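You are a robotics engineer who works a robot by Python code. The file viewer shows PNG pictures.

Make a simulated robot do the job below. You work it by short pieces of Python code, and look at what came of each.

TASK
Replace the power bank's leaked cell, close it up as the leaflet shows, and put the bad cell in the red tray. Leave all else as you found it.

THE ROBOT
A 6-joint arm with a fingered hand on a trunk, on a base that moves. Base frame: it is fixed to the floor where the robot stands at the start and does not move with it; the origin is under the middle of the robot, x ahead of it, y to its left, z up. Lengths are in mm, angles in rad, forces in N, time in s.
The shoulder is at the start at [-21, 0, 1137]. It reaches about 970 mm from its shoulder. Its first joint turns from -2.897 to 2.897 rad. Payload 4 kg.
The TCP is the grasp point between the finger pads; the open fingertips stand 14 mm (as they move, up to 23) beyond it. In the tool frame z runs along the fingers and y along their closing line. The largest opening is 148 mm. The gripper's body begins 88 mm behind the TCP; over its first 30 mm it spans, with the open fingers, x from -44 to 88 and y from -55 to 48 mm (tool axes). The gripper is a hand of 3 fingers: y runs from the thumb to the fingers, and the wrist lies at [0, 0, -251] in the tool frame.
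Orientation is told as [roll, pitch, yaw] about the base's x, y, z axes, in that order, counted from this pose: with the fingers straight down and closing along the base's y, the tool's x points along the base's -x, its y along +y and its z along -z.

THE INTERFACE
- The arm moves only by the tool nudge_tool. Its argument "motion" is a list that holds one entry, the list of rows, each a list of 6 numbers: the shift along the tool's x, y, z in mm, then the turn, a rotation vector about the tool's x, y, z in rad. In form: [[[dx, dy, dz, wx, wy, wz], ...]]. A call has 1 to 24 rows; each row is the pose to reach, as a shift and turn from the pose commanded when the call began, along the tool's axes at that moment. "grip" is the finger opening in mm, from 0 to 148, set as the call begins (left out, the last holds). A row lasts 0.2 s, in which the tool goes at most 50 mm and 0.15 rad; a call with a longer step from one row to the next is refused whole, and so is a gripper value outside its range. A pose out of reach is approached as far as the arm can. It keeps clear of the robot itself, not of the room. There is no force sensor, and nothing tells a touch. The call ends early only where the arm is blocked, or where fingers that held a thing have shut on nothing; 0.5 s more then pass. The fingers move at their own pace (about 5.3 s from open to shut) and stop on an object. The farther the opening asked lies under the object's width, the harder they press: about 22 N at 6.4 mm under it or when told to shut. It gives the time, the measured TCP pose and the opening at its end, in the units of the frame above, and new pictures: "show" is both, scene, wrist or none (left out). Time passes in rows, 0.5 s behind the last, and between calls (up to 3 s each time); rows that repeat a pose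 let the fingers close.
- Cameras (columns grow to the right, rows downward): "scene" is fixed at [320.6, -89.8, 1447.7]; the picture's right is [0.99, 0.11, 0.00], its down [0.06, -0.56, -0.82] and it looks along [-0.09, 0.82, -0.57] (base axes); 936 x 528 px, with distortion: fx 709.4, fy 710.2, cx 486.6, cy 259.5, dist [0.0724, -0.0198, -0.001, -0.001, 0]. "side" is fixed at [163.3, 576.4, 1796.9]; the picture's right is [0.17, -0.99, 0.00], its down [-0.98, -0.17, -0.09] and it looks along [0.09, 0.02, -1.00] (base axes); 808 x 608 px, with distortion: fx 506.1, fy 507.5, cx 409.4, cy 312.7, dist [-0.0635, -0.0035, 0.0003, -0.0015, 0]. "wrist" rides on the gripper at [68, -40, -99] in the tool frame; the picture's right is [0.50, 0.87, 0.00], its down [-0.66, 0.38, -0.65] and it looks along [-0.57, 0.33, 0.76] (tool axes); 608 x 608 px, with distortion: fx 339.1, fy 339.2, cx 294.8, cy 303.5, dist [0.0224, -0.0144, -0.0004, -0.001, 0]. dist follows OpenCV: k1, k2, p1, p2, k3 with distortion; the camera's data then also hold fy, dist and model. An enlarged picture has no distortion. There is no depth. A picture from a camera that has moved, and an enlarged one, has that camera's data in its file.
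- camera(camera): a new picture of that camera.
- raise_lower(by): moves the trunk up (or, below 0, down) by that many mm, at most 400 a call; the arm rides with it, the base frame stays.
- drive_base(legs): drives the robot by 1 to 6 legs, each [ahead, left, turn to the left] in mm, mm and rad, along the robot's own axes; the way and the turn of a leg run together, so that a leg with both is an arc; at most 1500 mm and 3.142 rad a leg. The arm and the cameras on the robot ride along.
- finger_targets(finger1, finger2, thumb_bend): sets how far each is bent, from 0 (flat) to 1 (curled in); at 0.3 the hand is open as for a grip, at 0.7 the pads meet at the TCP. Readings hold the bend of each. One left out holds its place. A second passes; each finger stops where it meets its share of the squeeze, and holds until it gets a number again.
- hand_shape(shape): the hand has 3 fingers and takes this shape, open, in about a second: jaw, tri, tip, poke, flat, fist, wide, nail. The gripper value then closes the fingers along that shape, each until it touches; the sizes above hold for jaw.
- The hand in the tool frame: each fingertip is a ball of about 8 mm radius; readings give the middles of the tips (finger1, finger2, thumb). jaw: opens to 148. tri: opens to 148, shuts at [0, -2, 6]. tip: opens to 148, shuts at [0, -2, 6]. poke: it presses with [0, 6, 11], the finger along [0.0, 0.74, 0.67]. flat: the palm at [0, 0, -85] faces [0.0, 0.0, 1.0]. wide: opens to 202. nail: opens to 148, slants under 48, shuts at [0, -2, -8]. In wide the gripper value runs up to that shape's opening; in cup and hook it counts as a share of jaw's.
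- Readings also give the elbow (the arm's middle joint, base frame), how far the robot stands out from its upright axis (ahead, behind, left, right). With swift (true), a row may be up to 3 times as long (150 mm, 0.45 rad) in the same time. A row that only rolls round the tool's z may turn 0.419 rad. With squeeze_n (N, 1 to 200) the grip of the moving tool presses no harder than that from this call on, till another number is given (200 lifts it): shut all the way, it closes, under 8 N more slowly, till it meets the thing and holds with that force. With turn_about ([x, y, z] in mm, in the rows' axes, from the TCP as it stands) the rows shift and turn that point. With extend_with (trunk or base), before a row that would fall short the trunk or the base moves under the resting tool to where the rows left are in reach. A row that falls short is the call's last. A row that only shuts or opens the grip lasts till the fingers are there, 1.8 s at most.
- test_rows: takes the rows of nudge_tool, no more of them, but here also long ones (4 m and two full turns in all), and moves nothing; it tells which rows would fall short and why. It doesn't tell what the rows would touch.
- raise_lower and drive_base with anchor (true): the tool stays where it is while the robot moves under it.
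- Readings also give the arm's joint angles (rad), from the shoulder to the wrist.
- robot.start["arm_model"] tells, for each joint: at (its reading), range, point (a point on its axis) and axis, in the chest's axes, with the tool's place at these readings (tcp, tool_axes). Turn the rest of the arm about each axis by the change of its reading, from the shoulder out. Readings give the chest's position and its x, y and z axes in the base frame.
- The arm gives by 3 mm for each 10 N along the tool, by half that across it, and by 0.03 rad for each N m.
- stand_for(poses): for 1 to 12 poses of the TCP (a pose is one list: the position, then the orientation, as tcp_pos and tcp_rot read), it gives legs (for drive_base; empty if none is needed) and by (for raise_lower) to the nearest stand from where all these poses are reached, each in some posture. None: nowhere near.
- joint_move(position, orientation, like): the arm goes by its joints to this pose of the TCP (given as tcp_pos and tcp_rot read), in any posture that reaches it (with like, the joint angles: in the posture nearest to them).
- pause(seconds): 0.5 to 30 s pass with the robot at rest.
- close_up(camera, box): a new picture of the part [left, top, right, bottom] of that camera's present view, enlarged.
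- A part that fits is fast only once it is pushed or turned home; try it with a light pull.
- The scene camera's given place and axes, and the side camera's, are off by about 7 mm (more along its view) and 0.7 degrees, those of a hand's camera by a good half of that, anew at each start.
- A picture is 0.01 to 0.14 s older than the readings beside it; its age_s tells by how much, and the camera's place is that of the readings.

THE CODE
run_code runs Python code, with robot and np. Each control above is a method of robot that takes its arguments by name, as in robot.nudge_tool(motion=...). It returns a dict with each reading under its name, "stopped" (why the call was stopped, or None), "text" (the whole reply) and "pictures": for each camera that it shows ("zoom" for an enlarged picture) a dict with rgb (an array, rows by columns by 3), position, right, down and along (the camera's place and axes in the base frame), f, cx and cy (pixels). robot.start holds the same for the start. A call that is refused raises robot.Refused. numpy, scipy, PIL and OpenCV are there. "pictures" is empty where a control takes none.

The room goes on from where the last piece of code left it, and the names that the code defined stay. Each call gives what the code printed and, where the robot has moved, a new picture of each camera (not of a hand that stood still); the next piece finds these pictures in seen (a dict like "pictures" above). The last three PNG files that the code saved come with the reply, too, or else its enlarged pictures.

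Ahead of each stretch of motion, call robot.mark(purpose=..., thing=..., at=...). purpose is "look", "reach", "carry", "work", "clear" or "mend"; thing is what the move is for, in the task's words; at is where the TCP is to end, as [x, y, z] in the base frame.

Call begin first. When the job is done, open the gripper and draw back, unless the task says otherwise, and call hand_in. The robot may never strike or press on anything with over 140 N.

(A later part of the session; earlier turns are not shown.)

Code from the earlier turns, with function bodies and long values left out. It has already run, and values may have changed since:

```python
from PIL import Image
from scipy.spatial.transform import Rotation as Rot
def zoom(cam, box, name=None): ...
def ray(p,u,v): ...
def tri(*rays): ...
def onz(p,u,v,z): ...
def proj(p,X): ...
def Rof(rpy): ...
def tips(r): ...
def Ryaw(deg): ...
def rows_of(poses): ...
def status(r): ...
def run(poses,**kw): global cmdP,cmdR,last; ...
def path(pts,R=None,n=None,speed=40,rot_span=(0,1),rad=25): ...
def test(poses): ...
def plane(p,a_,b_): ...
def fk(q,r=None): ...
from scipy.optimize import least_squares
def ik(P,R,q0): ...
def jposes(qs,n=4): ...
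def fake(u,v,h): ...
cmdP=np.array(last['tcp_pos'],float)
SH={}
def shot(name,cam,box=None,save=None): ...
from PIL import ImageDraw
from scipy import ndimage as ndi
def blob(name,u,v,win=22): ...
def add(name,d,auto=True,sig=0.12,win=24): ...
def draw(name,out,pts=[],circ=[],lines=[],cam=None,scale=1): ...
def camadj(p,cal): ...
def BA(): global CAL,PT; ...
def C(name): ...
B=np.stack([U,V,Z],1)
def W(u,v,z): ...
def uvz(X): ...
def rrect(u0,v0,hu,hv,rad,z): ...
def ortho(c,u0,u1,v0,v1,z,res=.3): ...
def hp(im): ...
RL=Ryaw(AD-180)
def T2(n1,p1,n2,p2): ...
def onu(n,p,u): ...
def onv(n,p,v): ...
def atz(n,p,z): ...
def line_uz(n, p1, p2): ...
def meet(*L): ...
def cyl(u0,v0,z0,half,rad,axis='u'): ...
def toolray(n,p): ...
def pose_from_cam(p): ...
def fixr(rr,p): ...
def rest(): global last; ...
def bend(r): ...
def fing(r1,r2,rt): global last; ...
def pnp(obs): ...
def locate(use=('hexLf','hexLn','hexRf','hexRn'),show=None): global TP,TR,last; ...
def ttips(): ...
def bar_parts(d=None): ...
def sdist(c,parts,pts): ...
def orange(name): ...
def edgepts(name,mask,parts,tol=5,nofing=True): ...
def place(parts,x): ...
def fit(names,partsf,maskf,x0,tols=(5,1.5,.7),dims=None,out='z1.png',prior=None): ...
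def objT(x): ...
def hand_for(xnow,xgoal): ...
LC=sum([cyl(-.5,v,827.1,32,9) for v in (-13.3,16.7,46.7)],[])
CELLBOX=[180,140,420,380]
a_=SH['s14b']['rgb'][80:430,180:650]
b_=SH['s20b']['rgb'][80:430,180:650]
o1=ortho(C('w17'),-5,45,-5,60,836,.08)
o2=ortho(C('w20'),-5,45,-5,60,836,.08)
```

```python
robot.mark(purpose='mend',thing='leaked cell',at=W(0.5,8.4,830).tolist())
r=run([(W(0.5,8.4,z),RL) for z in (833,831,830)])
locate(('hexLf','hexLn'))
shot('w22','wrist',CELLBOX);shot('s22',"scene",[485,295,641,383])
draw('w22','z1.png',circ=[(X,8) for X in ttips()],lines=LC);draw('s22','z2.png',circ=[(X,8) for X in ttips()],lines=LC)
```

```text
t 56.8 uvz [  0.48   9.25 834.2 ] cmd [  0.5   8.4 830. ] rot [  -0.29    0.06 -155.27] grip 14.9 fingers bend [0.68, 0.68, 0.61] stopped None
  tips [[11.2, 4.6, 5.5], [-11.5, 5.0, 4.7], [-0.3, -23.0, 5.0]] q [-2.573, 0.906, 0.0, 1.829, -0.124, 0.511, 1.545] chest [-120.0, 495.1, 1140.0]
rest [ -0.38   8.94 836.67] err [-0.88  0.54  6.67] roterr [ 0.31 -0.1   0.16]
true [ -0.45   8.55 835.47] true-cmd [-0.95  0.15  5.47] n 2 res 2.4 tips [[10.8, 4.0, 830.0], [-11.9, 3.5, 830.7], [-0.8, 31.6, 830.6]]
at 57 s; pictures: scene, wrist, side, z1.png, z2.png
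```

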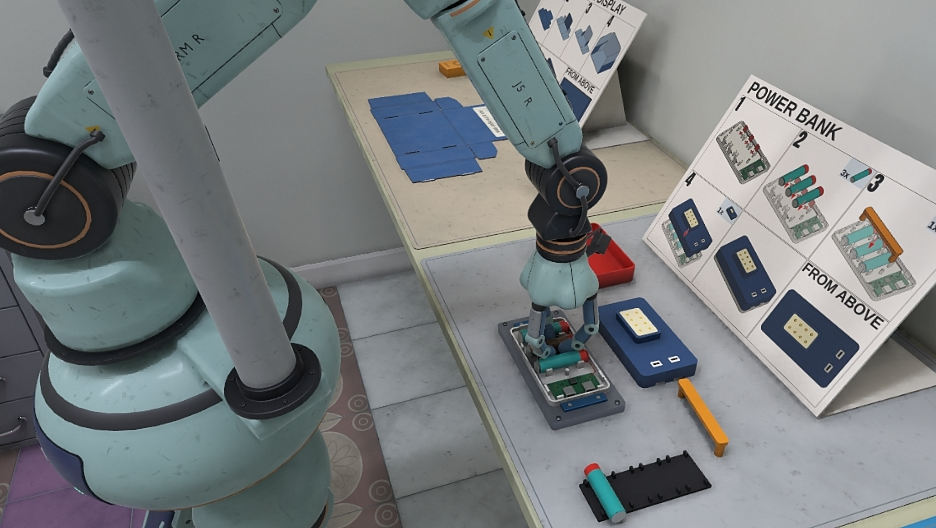

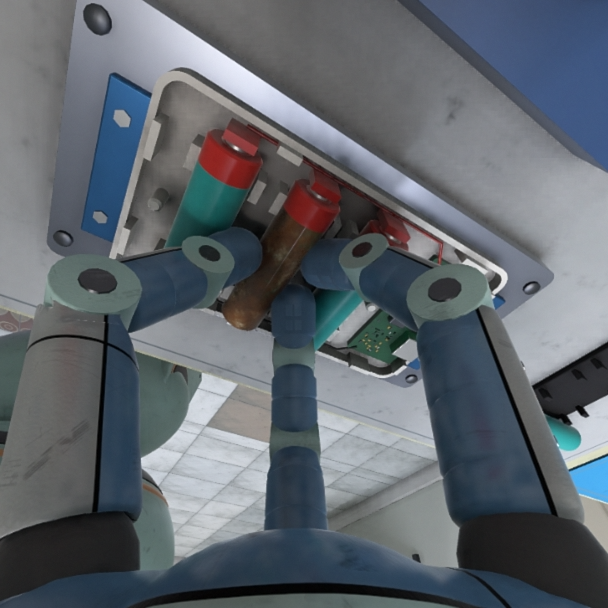

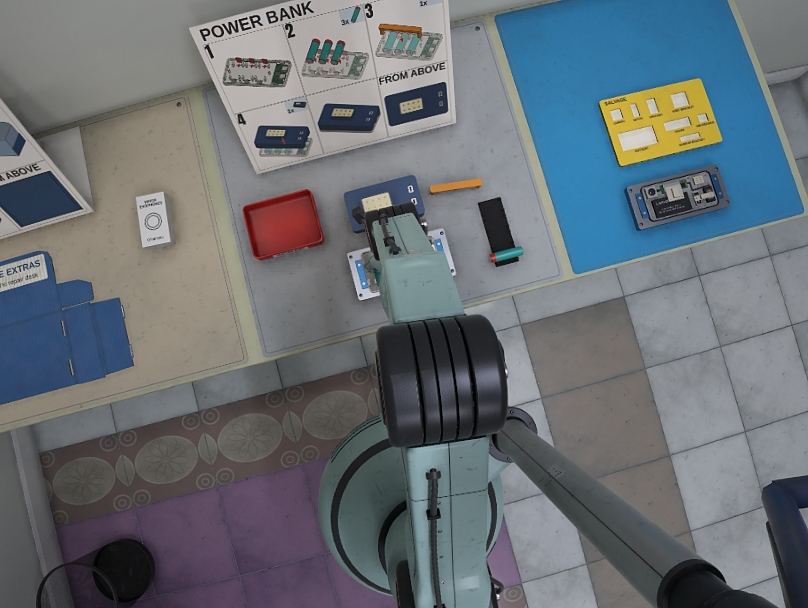

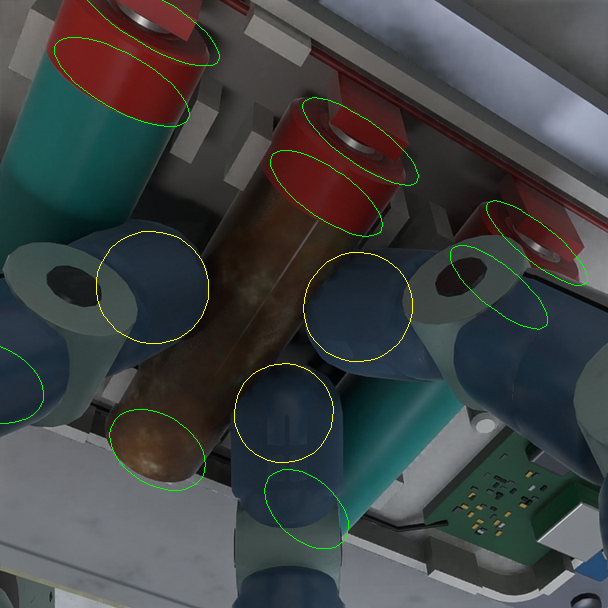

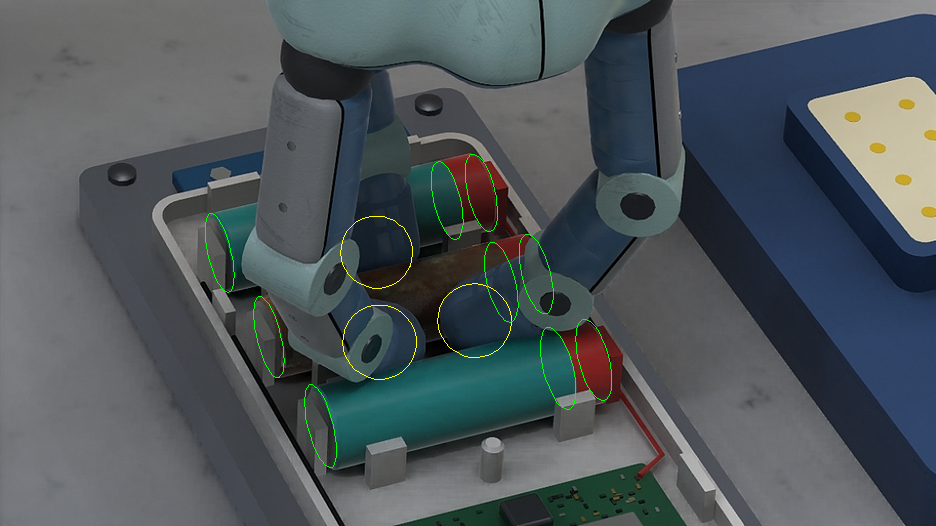

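```python
robot.mark(purpose='mend',thing='leaked cell',at=W(0.5,8.4,826).tolist())
r=run([(W(0.5,8.4,z),RL) for z in (828,826)],squeeze_n=6)
last=robot.finger_targets(thumb_bend=float(bend(18.5)));status(last)
locate(('hexLf','hexLn'))
shot('w23','wrist',CELLBOX);shot('s23',"scene",[485,295,641,383])
robot.mark(purpose='work',thing='leaked cell',at=W(0.5,8.4,848).tolist())
r=run([(W(0.5,8.4,z),RL) for z in (830,835,840,845,848)])
locate(('hexLf','hexLn'))
shot('w24','wrist',CELLBOX);shot('s24',"scene",[485,295,641,383],'z2.png')
Image.fromarray(np.hstack([SH['w23']['rgb'],SH['w24']['rgb']])).save('z1.png')
```

```text
t 57.5 uvz [  0.73   9.8  836.2 ] cmd [  0.5   8.4 826. ] rot [  -0.17    0.11 -155.27] grip 14.9 fingers bend [0.68, 0.68, 0.61] stopped None
  tips [[10.6, 6.2, 5.0], [-12.0, 5.9, 4.5], [0.0, -20.8, 5.1]] q [-2.574, 0.908, 0.0, 1.829, -0.126, 0.51, 1.548] chest [-121.4, 496.9, 1140.3]
t 58.4 uvz [  0.7    9.26 835.9 ] cmd [  0.5   8.4 826. ] rot [  -0.4     0.11 -155.27] grip 14.5 fingers bend [0.68, 0.68, 0.61] stopped None
  tips [[10.6, 6.2, 5.0], [-12.0, 5.9, 4.5], [0.0, -20.8, 5.1]] q [-2.573, 0.908, 0.0, 1.827, -0.122, 0.51, 1.545] chest [-121.2, 496.7, 1140.3]
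rest [ -0.42   9.46 836.04] err [-0.92  1.06 10.04] roterr [ 0.35 -0.18  0.11]
true [ -0.79   9.32 834.1 ] true-cmd [-1.29  0.92  8.1 ] n 2 res 4.0 tips [[9.8, 3.2, 829.1], [-12.8, 3.4, 829.5], [-0.8, 30.2, 829.1]]
t 59.7 uvz [ -0.15   9.32 847.4 ] cmd [  0.5   8.4 848. ] rot [  -0.23   -0.17 -155.21] grip 17.5 fingers bend [0.67, 0.66, 0.62] stopped None
  tips [[11.8, 7.7, 6.5], [-13.2, 7.7, 5.2], [-0.3, -22.5, 5.3]] q [-2.576, 0.878, 0.0, 1.838, -0.124, 0.532, 1.548] chest [-119.0, 496.5, 1139.8]
rest [ -1.66   8.71 847.45] err [-2.16  0.31 -0.55] roterr [0.04 0.06 0.15]
true [ -0.85   8.82 848.39] true-cmd [-1.35  0.42  0.39] n 2 res 0.4 tips [[11.0, 1.2, 841.9], [-14.0, 1.1, 843.2], [-1.2, 31.3, 843.1]]
at 60 s; pictures: scene, wrist, side, z2.png, z1.png
```

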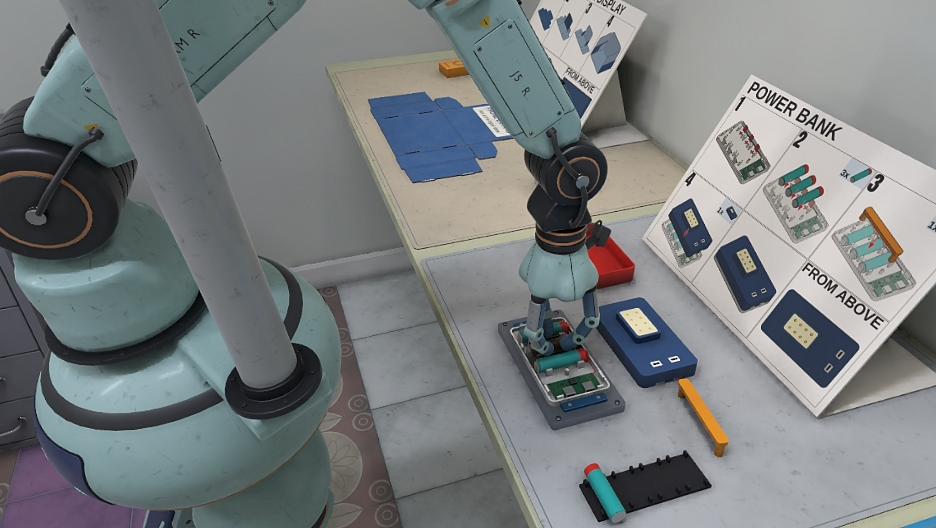

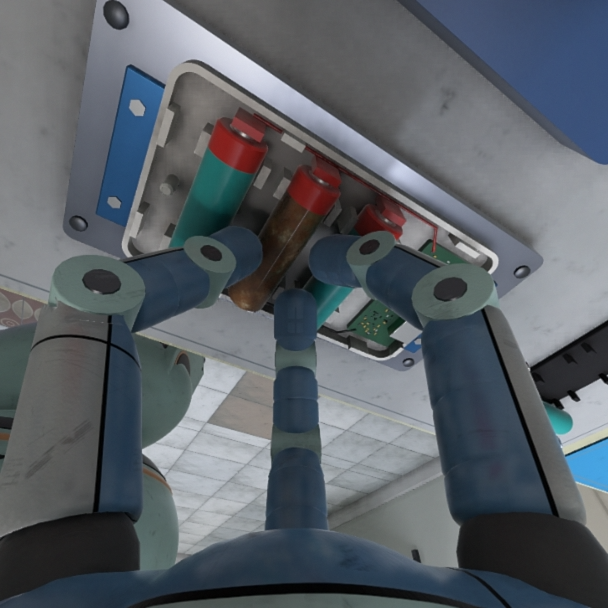

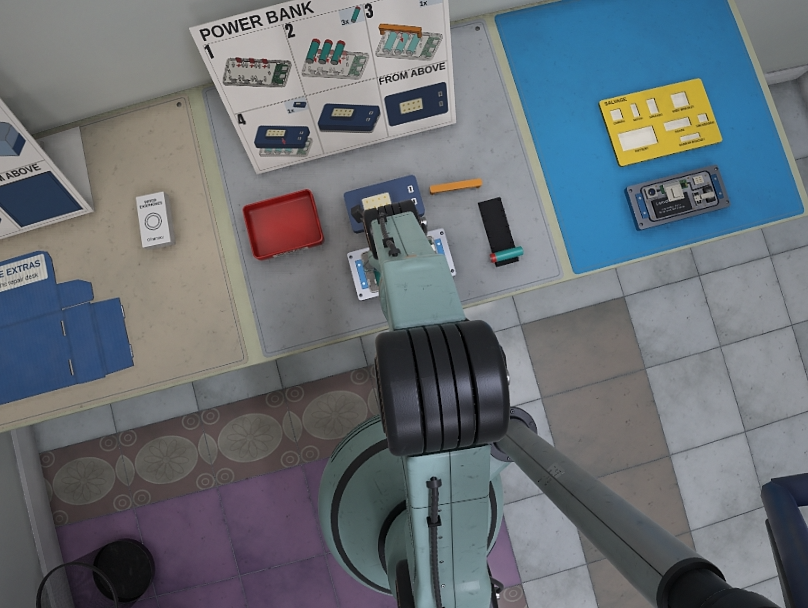

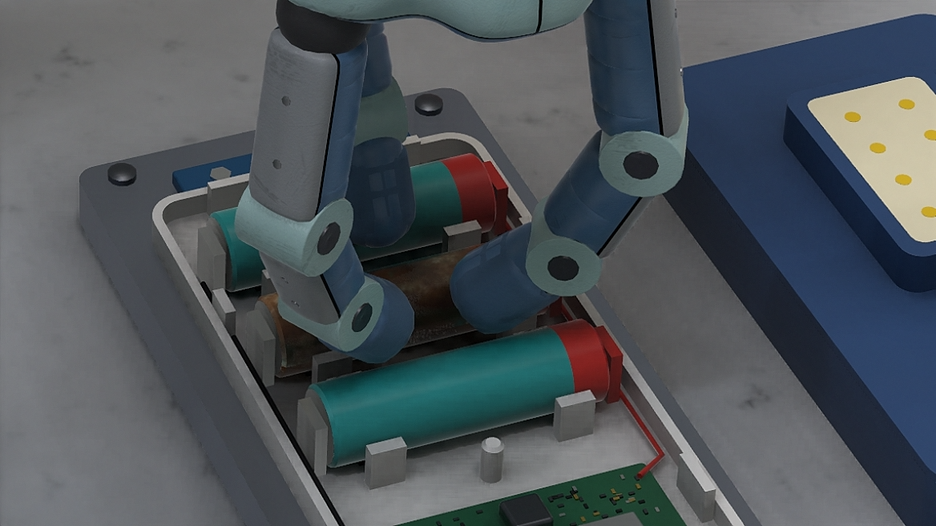

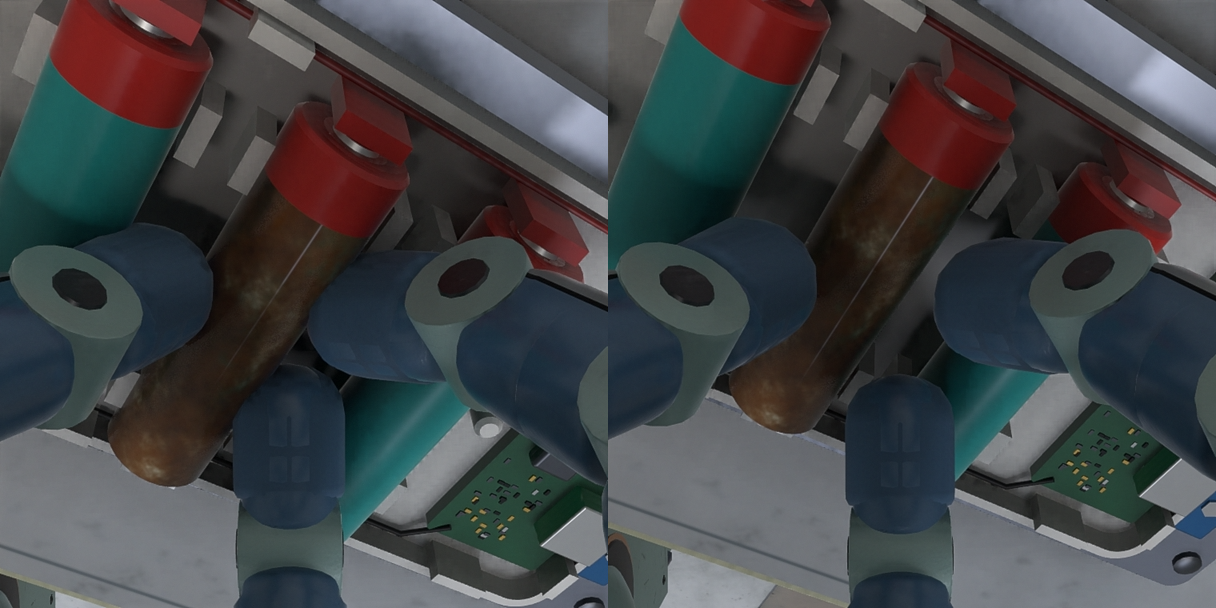

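```python
robot.mark(purpose='mend',thing='leaked cell',at=W(1,8.4,829).tolist())
fing(13,13,23.5)
r=run([(W(1,8.4,z),RL) for z in (845,840,835,831,828,828,831)],squeeze_n=200)
locate(('hexLf','hexLn'))
last=robot.finger_targets(thumb_bend=float(bend(14)));status(last)
locate(('hexLf','hexLn'))
shot('w25','wrist',CELLBOX);shot('s25',"scene",[485,295,641,383])
draw('w25','z1.png',circ=[(X,8) for X in ttips()],lines=LC);draw('s25','z2.png',circ=[(X,8) for X in ttips()],lines=LC)
```

```text
t 60.6 uvz [  0.07   9.33 847.4 ] cmd [  0.5   8.4 848. ] rot [  -0.23   -0.17 -155.21] grip 18.9 fingers bend [0.67, 0.67, 0.61] stopped None
  tips [[11.8, 7.7, 6.5], [-11.7, 6.9, 6.4], [-0.1, -25.5, 5.9]] q [-2.576, 0.878, 0.0, 1.838, -0.124, 0.532, 1.548] chest [-119.0, 496.5, 1139.8]
rest [ -1.5    8.63 847.46] err [-2.    0.23 -0.54] roterr [0.04 0.07 0.15]
 tips uvz [[10.3, 1.0, 840.9], [-13.2, 1.7, 841.1], [-1.7, 34.1, 841.6]]
t 62.5 uvz [  0.23   8.71 835.  ] cmd [  1.    8.4 831. ] rot [  -0.34   -0.06 -155.21] grip 16.3 fingers bend [0.68, 0.68, 0.6] stopped None
  tips [[10.3, 6.8, 4.6], [-11.0, 4.5, 5.9], [0.4, -23.5, 5.5]] q [-2.573, 0.906, 0.0, 1.827, -0.126, 0.515, 1.548] chest [-120.1, 496.3, 1140.3]
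rest [ -0.11   7.31 837.15] err [-1.11 -1.09  6.15] roterr [0.21 0.   0.08]
true [ -0.29   8.29 836.3 ] true-cmd [-1.29 -0.11  5.3 ] n 2 res 2.5 tips [[10.0, 1.5, 831.7], [-11.3, 3.8, 830.4], [0.1, 31.8, 830.9]]
t 63.4 uvz [  0.19   9.82 835.8 ] cmd [  1.    8.4 831. ] rot [  -0.4     0.11 -155.16] grip 15.2 fingers bend [0.67, 0.67, 0.66] stopped None
  tips [[11.7, 7.4, 5.7], [-12.9, 7.7, 6.3], [-0.5, -20.0, 8.8]] q [-2.574, 0.902, 0.0, 1.829, -0.115, 0.515, 1.539] chest [-120.5, 496.7, 1140.3]
rest [ -0.14   8.94 838.19] err [-1.14  0.54  7.19] roterr [ 0.48 -0.15  0.04]
true [ -0.19  10.33 837.15] true-cmd [-1.19  1.93  6.15] n 2 res 3.1 tips [[11.5, 3.0, 831.4], [-13.1, 2.7, 830.7], [-0.7, 30.4, 828.5]]
at 63 s; pictures: scene, wrist, side, z1.png, z2.png
```

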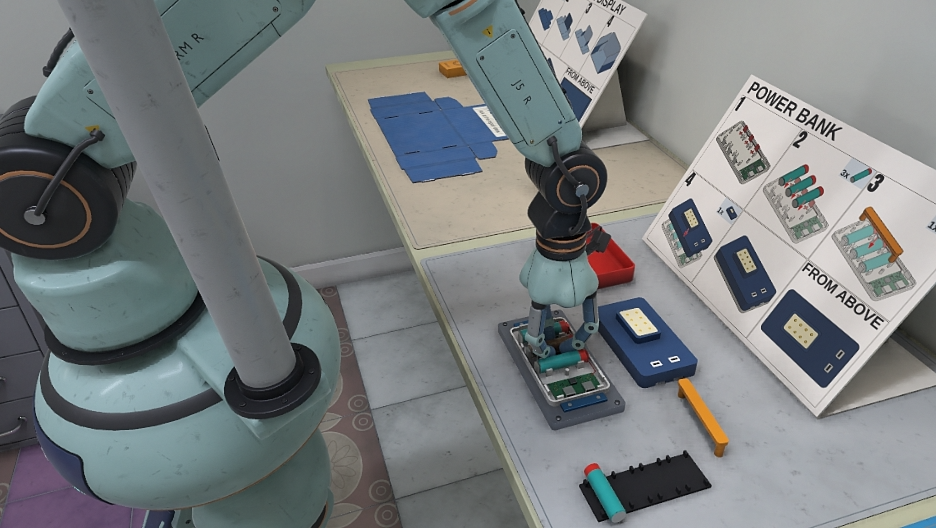

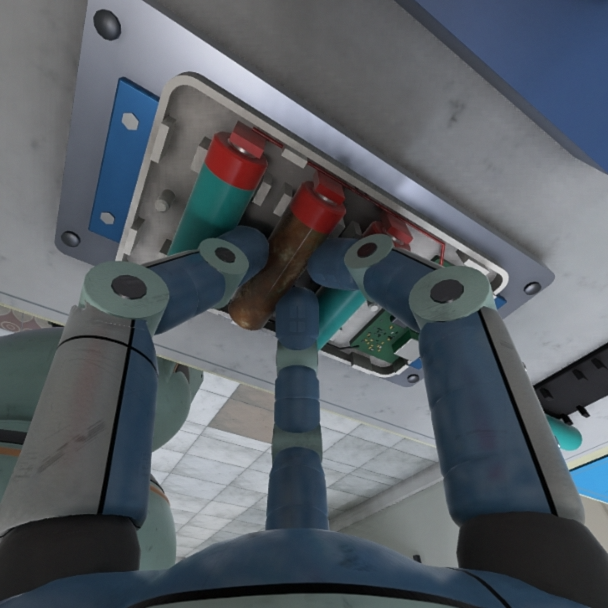

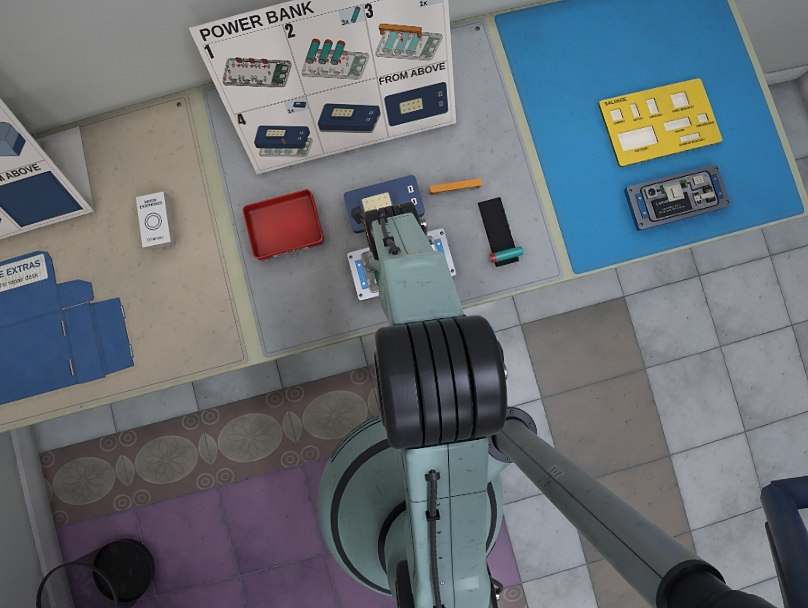

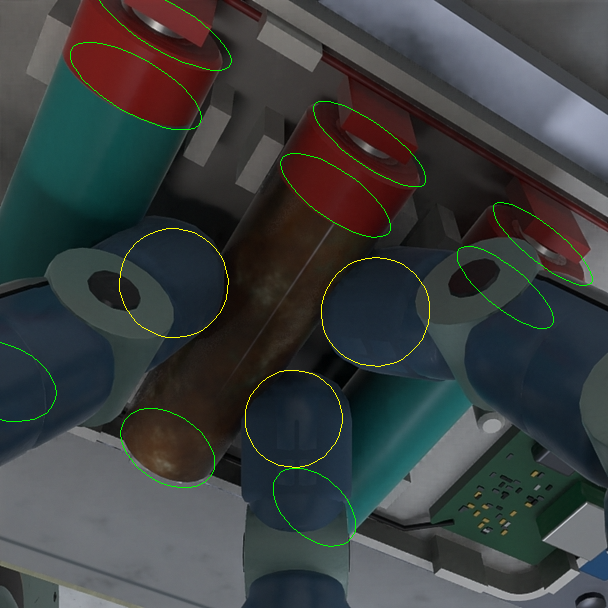

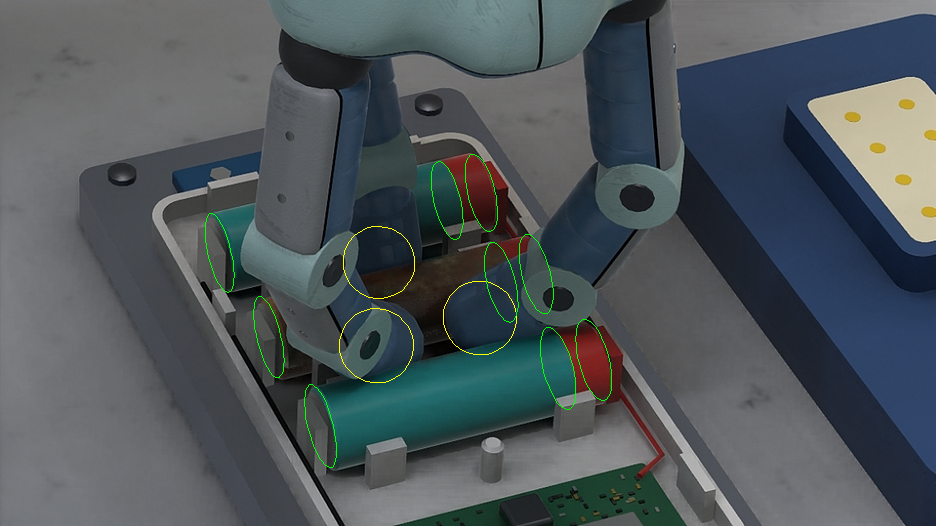

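```python
robot.mark(purpose='work',thing='leaked cell',at=W(1,11,850).tolist())
r=run([(W(1,v,z),RL) for v,z in ((10,835),(11,839),(11,843),(11,847),(11,850))])
locate(('hexLf','hexLn'))
shot('w26','wrist',CELLBOX);shot('s26',"scene",[485,295,641,383],'z2.png')
Image.fromarray(np.hstack([SH['w25']['rgb'],SH['w26']['rgb']])).save('z1.png')
```

```text
t 64.9 uvz [  0.8   11.41 851.8 ] cmd [  1.  11. 850.] rot [  -0.11   -0.23 -155.27] grip 7.7 fingers bend [0.68, 0.69, 0.7] stopped None
  tips [[11.0, 5.8, 6.6], [-10.9, 4.7, 5.2], [-0.5, -14.1, 8.1]] q [-2.581, 0.871, 0.0, 1.836, -0.122, 0.541, 1.552] chest [-119.7, 496.8, 1139.9]
rest [ -0.11  10.69 851.12] err [-1.11 -0.31  1.12] roterr [0.07 0.06 0.16]
true [ -0.22  11.27 851.95] true-cmd [-1.22  0.27  1.95] n 2 res 1.1 tips [[10.8, 5.5, 845.3], [-11.1, 6.5, 846.8], [-0.8, 25.4, 843.9]]
at 65 s; pictures: scene, wrist, side, z2.png, z1.png
```

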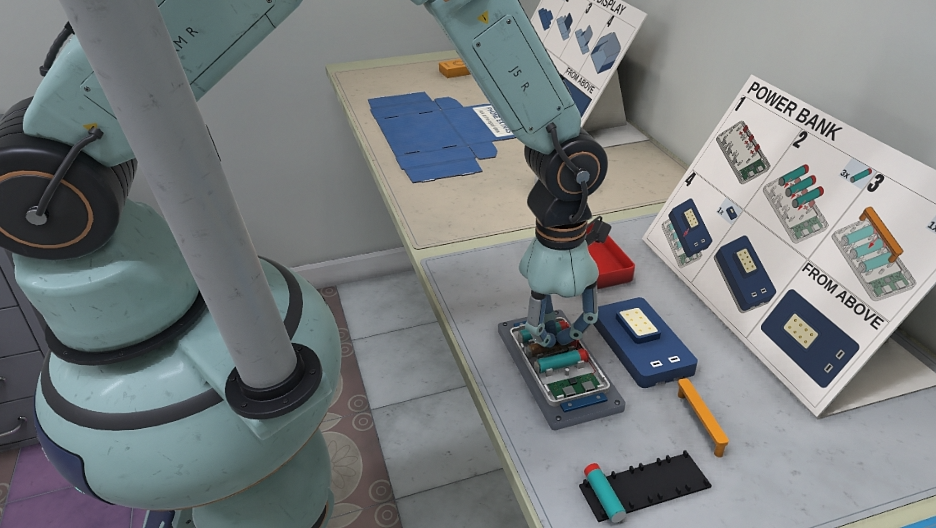

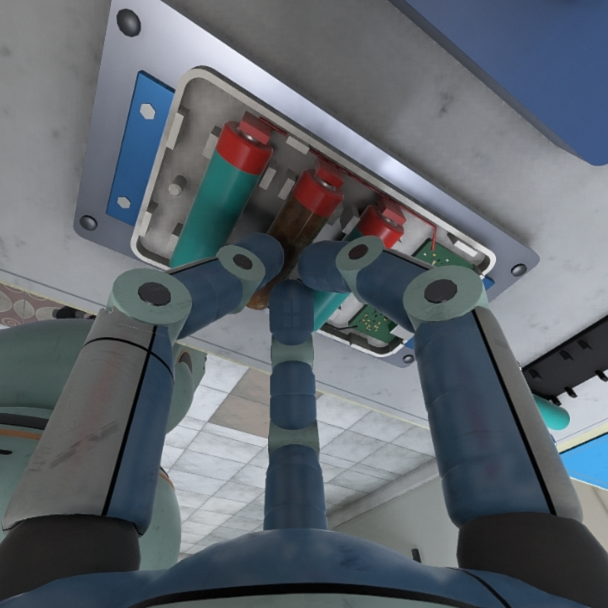

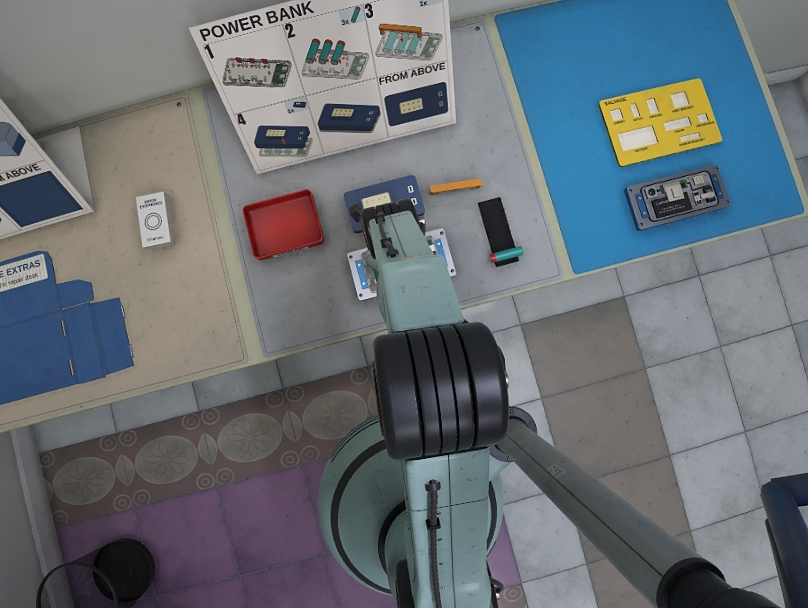

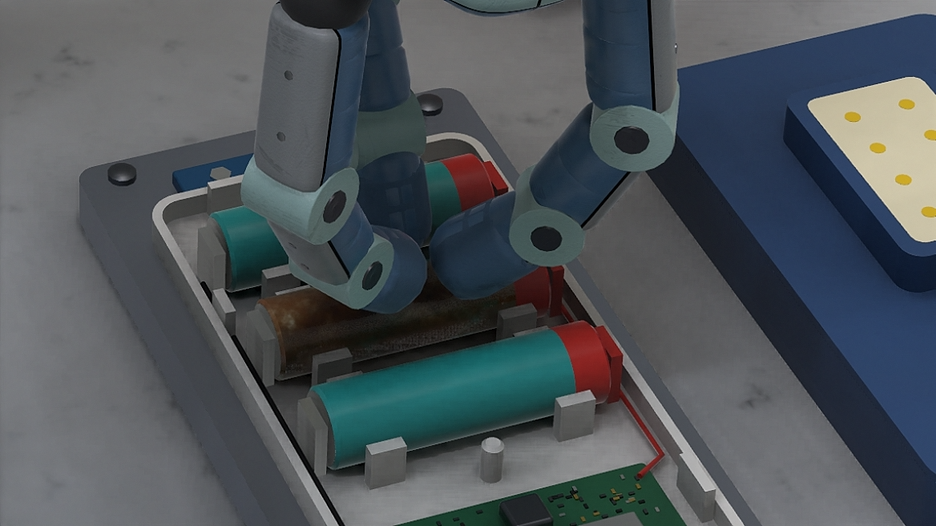

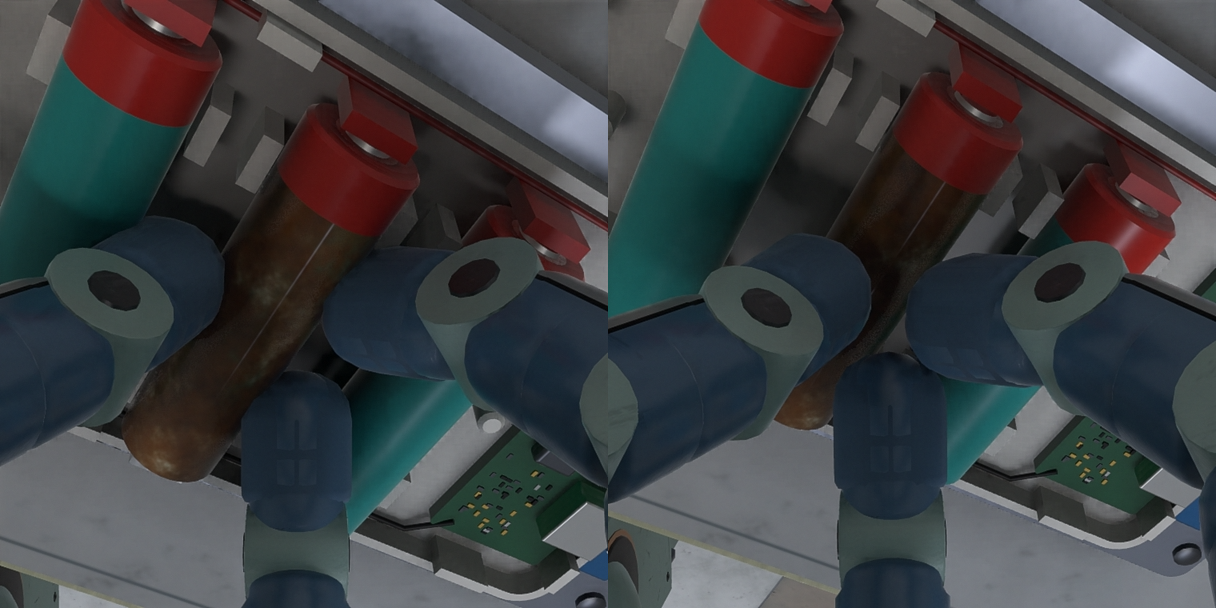

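```python
shot('w26b','wrist',[230,110,430,310])
ims=[]
for n in ('w17','w18','w19','w20','w21','w24','w25','w26'):
    o=ortho(C(n),5,40,-2,36,836,.08);o=(255*(o/255)**.6).astype('uint8');im=Image.fromarray(o);ImageDraw.Draw(im).text((5,5),n,fill='yellow');ims.append(np.array(im))
Image.fromarray(np.vstack([np.hstack(ims[:4]),np.hstack(ims[4:])])).save('z1.png')
ims=[SH[n]['rgb'][270:400,230:400] for n in ('s17','s18','s19','s20','s21','s24','s25','s26')]
im=np.vstack([np.hstack(ims[:4]),np.hstack(ims[4:])]);Image.fromarray((255*(im/255)**.6).astype('uint8')).resize((im.shape[1]*3,im.shape[0]*3),Image.BICUBIC).save('z2.png')
```

```text
at 65 s; pictures: z1.png
```

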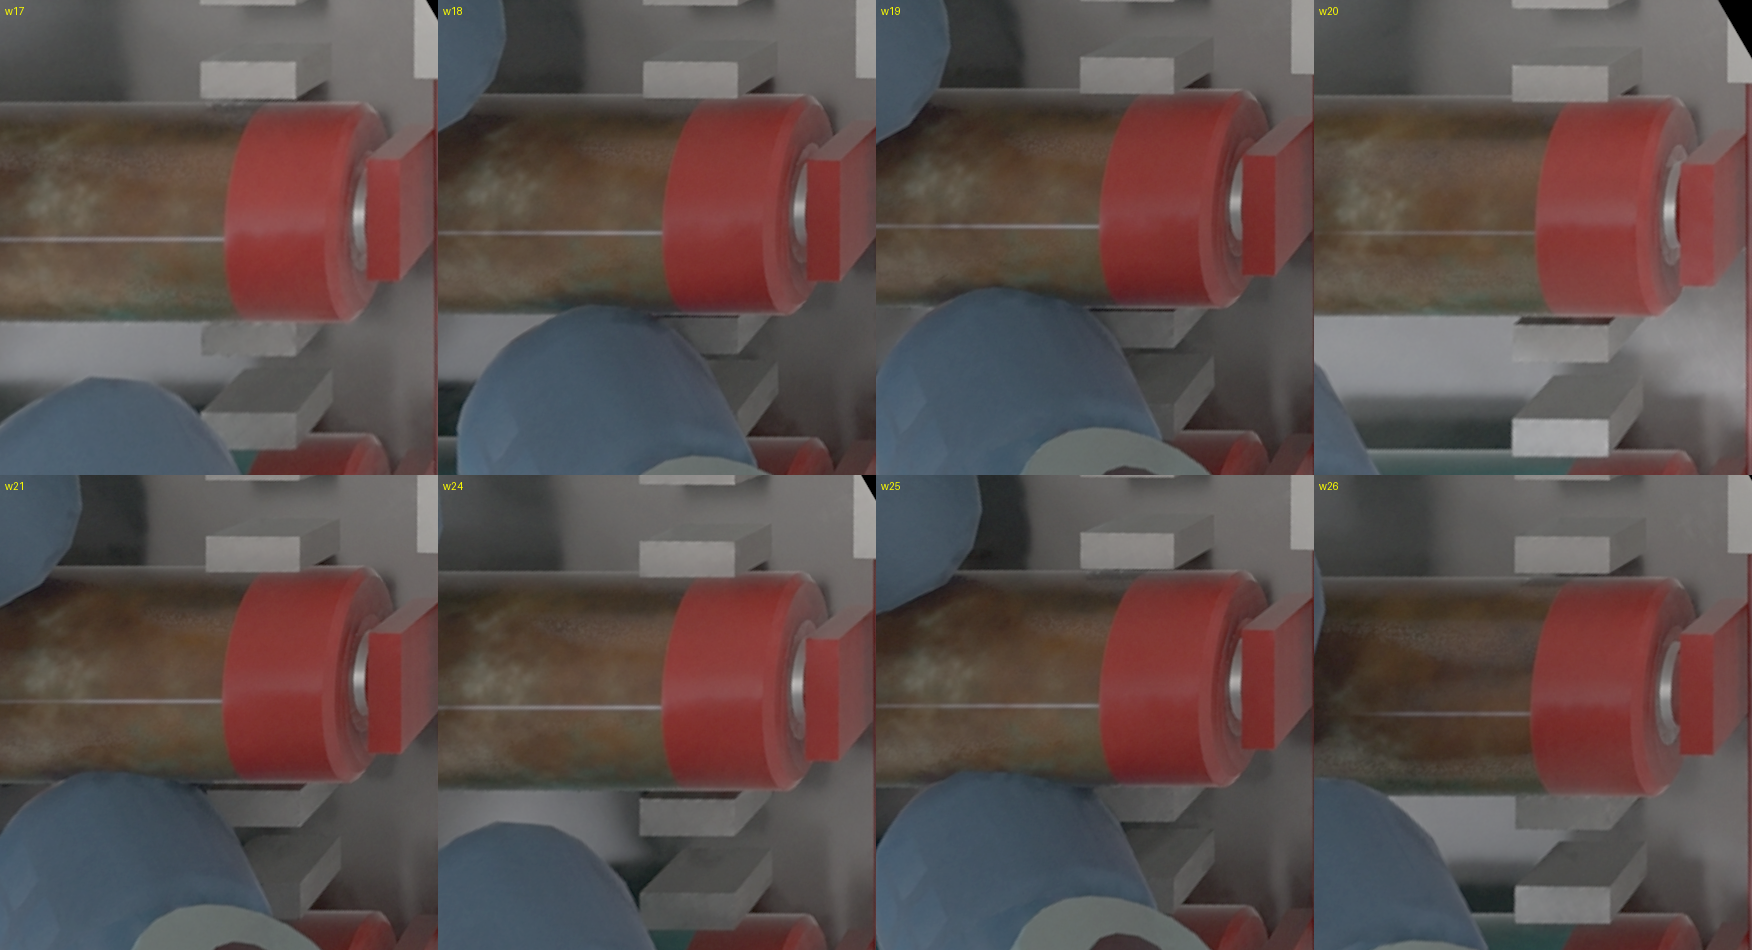

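```python
def locate(use=('hexLf','hexLn','hexRf','hexRn'),loaded=False,quiet=False):
    global last,TP,TR
    last=fixr(last,robot.camera(camera='wrist')['pictures']['wrist']);key=last['clock'];CAL.pop(key,None)
    shot('_l','wrist');c=C('_l');obs=[]
    for k in use:
        x,y=proj(c,PT[k])
        if not(12<x<596 and 12<y<596): continue
        x0,y0=int(np.clip(x-75,0,458)),int(np.clip(y-75,0,458));n='_l'+k
        shot(n,'wrist',[x0,y0,x0+150,y0+150]);cc=C(n);uv0=proj(cc,PT[k]);sc=cc['f']/((PT[k]-cc['position'])@cc['along'])
        im=ndi.gaussian_filter(SH[n]['rgb'].astype(float),(1,1,0));sat=(im[...,2]-im[...,0])/(im[...,2]+5)
        lab,_=ndi.label(sat<.33);l=lab[int(np.clip(uv0[1],0,607)),int(np.clip(uv0[0],0,607))]
        m=lab==l;area=m.sum()/sc**2
        if l==0 or not(5<area<45): continue
        cy,cx=ndi.center_of_mass(m);obs.append((n,PT[k],np.array([cx,cy]),.12))
    P0=np.array(last['tcp_pos']);prior=np.zeros(3) if loaded else 0.4*(cmdP+B@OFF-P0)
    def f(y):
        cal=dict(CAL);cal[key]=y
        return np.r_[np.ravel([(proj(c:=camadj(SH[n],cal),X)-uv)*((X-c['position'])@c['along'])/c['f']/s for n,X,uv,s in obs]),(y[:3]-prior)/.7,y[3:]/.001]
    s=least_squares(f,np.zeros(6),x_scale='jac');CAL[key]=s.x
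    TP=P0+s.x[:3];TR=Rot.from_rotvec(s.x[3:]).as_matrix()@Rof(last['tcp_rot'])
    print('  true',uvz(TP),'true-cmd',(TP-cmdP)@B,'n',len(obs),'res',np.abs(s.fun).max().round(1),'tips',uvz(ttips()).round(1).tolist())
OFF=np.array([-1,.2,.8])
def status(r): print('t',r['clock'],'raw',uvz(r['tcp_pos']),'cmd',uvz(cmdP),'grip',r['grip_width'],r['shape'],r['bend'],r['fingertips'],r['stopped'] or '')
robot.mark(purpose='mend',thing='leaked cell',at=W(1,8,829).tolist())
fing(12,12,23)
r=run([(W(1,v,z),RL) for v,z in ((9,847),(8,842),(8,836),(8,831.5),(8,829))])
locate(loaded=True)
r=run([(W(1,9.5,829.5),RL),(W(1,11,830),RL),(W(1,11,830.5),RL)],grip=0)
locate(loaded=True)
shot('w27','wrist',CELLBOX);shot('s27',"scene",[485,295,641,383])
draw('w27','z1.png',circ=[(X,8) for X in ttips()],lines=LC);draw('s27','z2.png',circ=[(X,8) for X in ttips()],lines=LC)
```

```text
t 65.8 raw [  0.94  11.46 851.7 ] cmd [  1.  11. 850.] grip 18.3 fingers [0.67, 0.67, 0.61] [[10.6, 6.6, 6.0], [-12.2, 7.2, 5.7], [0.3, -24.4, 6.0]] 
rest [  0.03  10.72 851.02] err [-0.97 -0.28  1.02] roterr [0.06 0.06 0.16]
 tips uvz [[10.6, 4.2, 845.0], [-12.2, 3.5, 845.3], [0.3, 35.1, 845.1]]
t 67.3 raw [  0.87   8.19 835.9 ] cmd [  1.   8. 829.] grip 15.6 fingers [0.68, 0.68, 0.61] [[9.9, 6.3, 6.0], [-10.5, 6.0, 6.4], [-0.6, -23.0, 4.8]] 
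  true [  0.15   8.51 837.32] true-cmd [-0.85  0.51  8.32] n 2 res 1.0 tips [[10.1, 2.2, 831.3], [-10.3, 2.5, 830.9], [-0.4, 31.5, 832.6]]
t 68.4 raw [ -0.24   9.14 835.4 ] cmd [  1.   11.  830.5] grip 16.2 jaw [0.7, 0.69, 0.61] [[5.5, 6.0, 6.5], [-6.4, 6.2, 7.2], [-0.3, -22.1, 4.8]] 
  true [  0.2    9.05 837.03] true-cmd [-0.8  -1.95  6.53] n 2 res 0.5 tips [[5.7, 3.1, 830.5], [-6.2, 2.8, 829.8], [-0.1, 31.1, 832.2]]
at 68 s; pictures: scene, wrist, side, z1.png, z2.png
```

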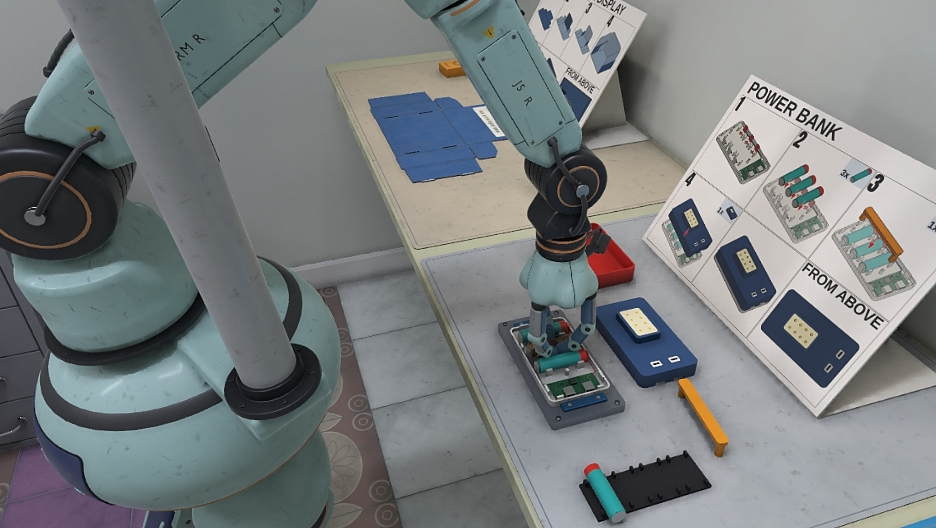

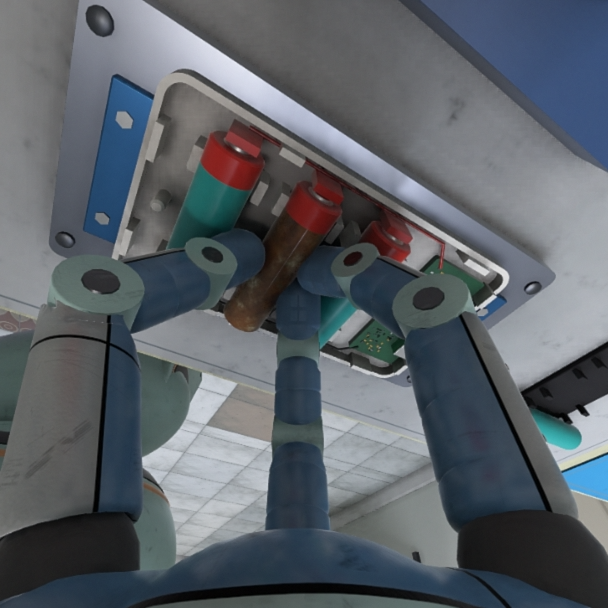

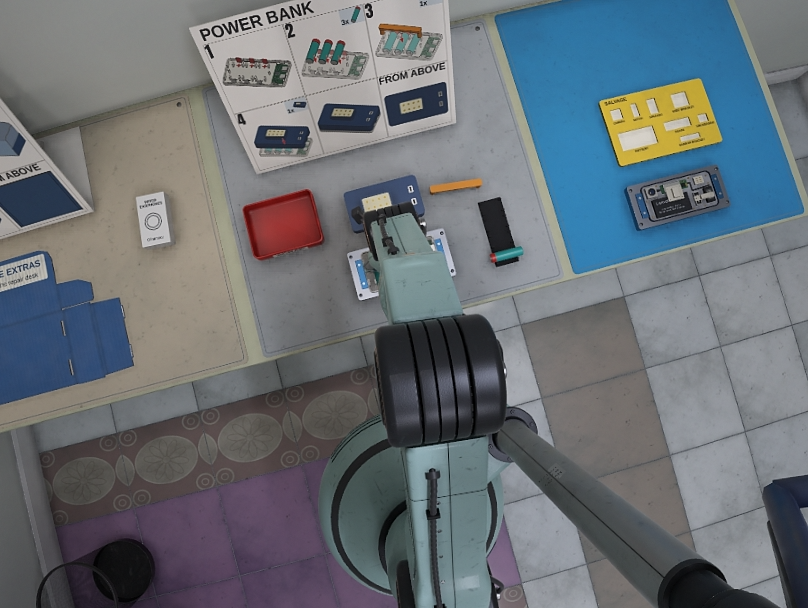

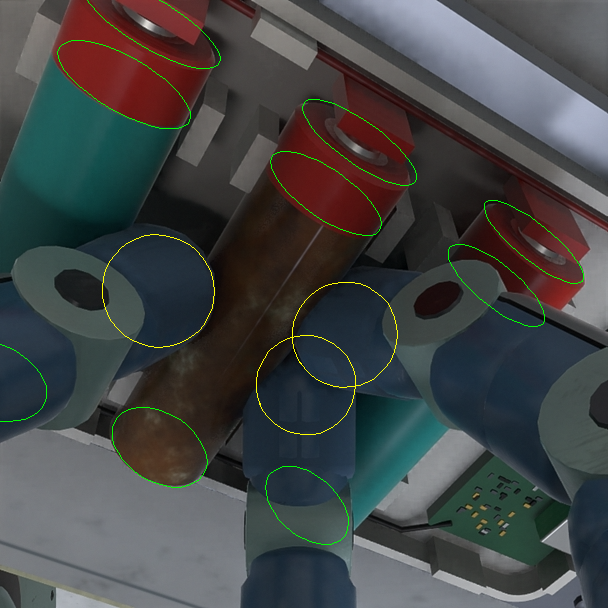

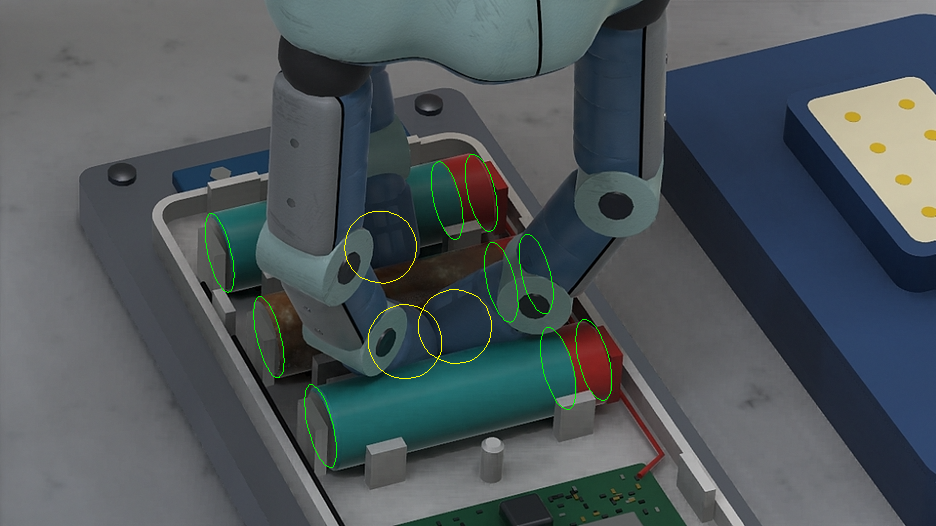

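```python
robot.mark(purpose='work',thing='leaked cell',at=W(1,10,845).tolist())
cnt=[100]
def step(v,z,u=1,R=None,**kw):
    r=run([(W(u,v,z),RL if R is None else R)],**kw);locate(('hexLf','hexLn'),loaded=True)
    cnt[0]+=1;n='w%d'%cnt[0];shot(n,'wrist',CELLBOX);shot('s'+n[1:],"scene",[485,295,641,383]);return n
def strip(ns):
    Image.fromarray(np.hstack([(255*(SH[n]['rgb']/255)**.75).astype('uint8') for n in ns])).save('z1.png')
    Image.fromarray(np.hstack([(255*(SH['s'+n[1:]]['rgb'][120:500,170:700]/255)**.75).astype('uint8') for n in ns])).save('z2.png')
n1=step(9.7,835.5)
strip(['w27',n1])
```

```text
t 68.9 raw [ -0.52   9.49 836.8 ] cmd [  1.    9.7 835.5] grip 15.3 jaw [0.7, 0.69, 0.61] [[5.5, 6.0, 6.5], [-6.4, 6.2, 7.2], [-0.3, -22.1, 4.8]] 
  true [ -0.3    8.87 837.72] true-cmd [-1.3  -0.83  2.22] n 2 res 1.3 tips [[5.2, 2.9, 831.2], [-6.7, 2.7, 830.5], [-0.7, 31.0, 833.0]]
at 69 s; pictures: scene, wrist, side, z1.png, z2.png
```

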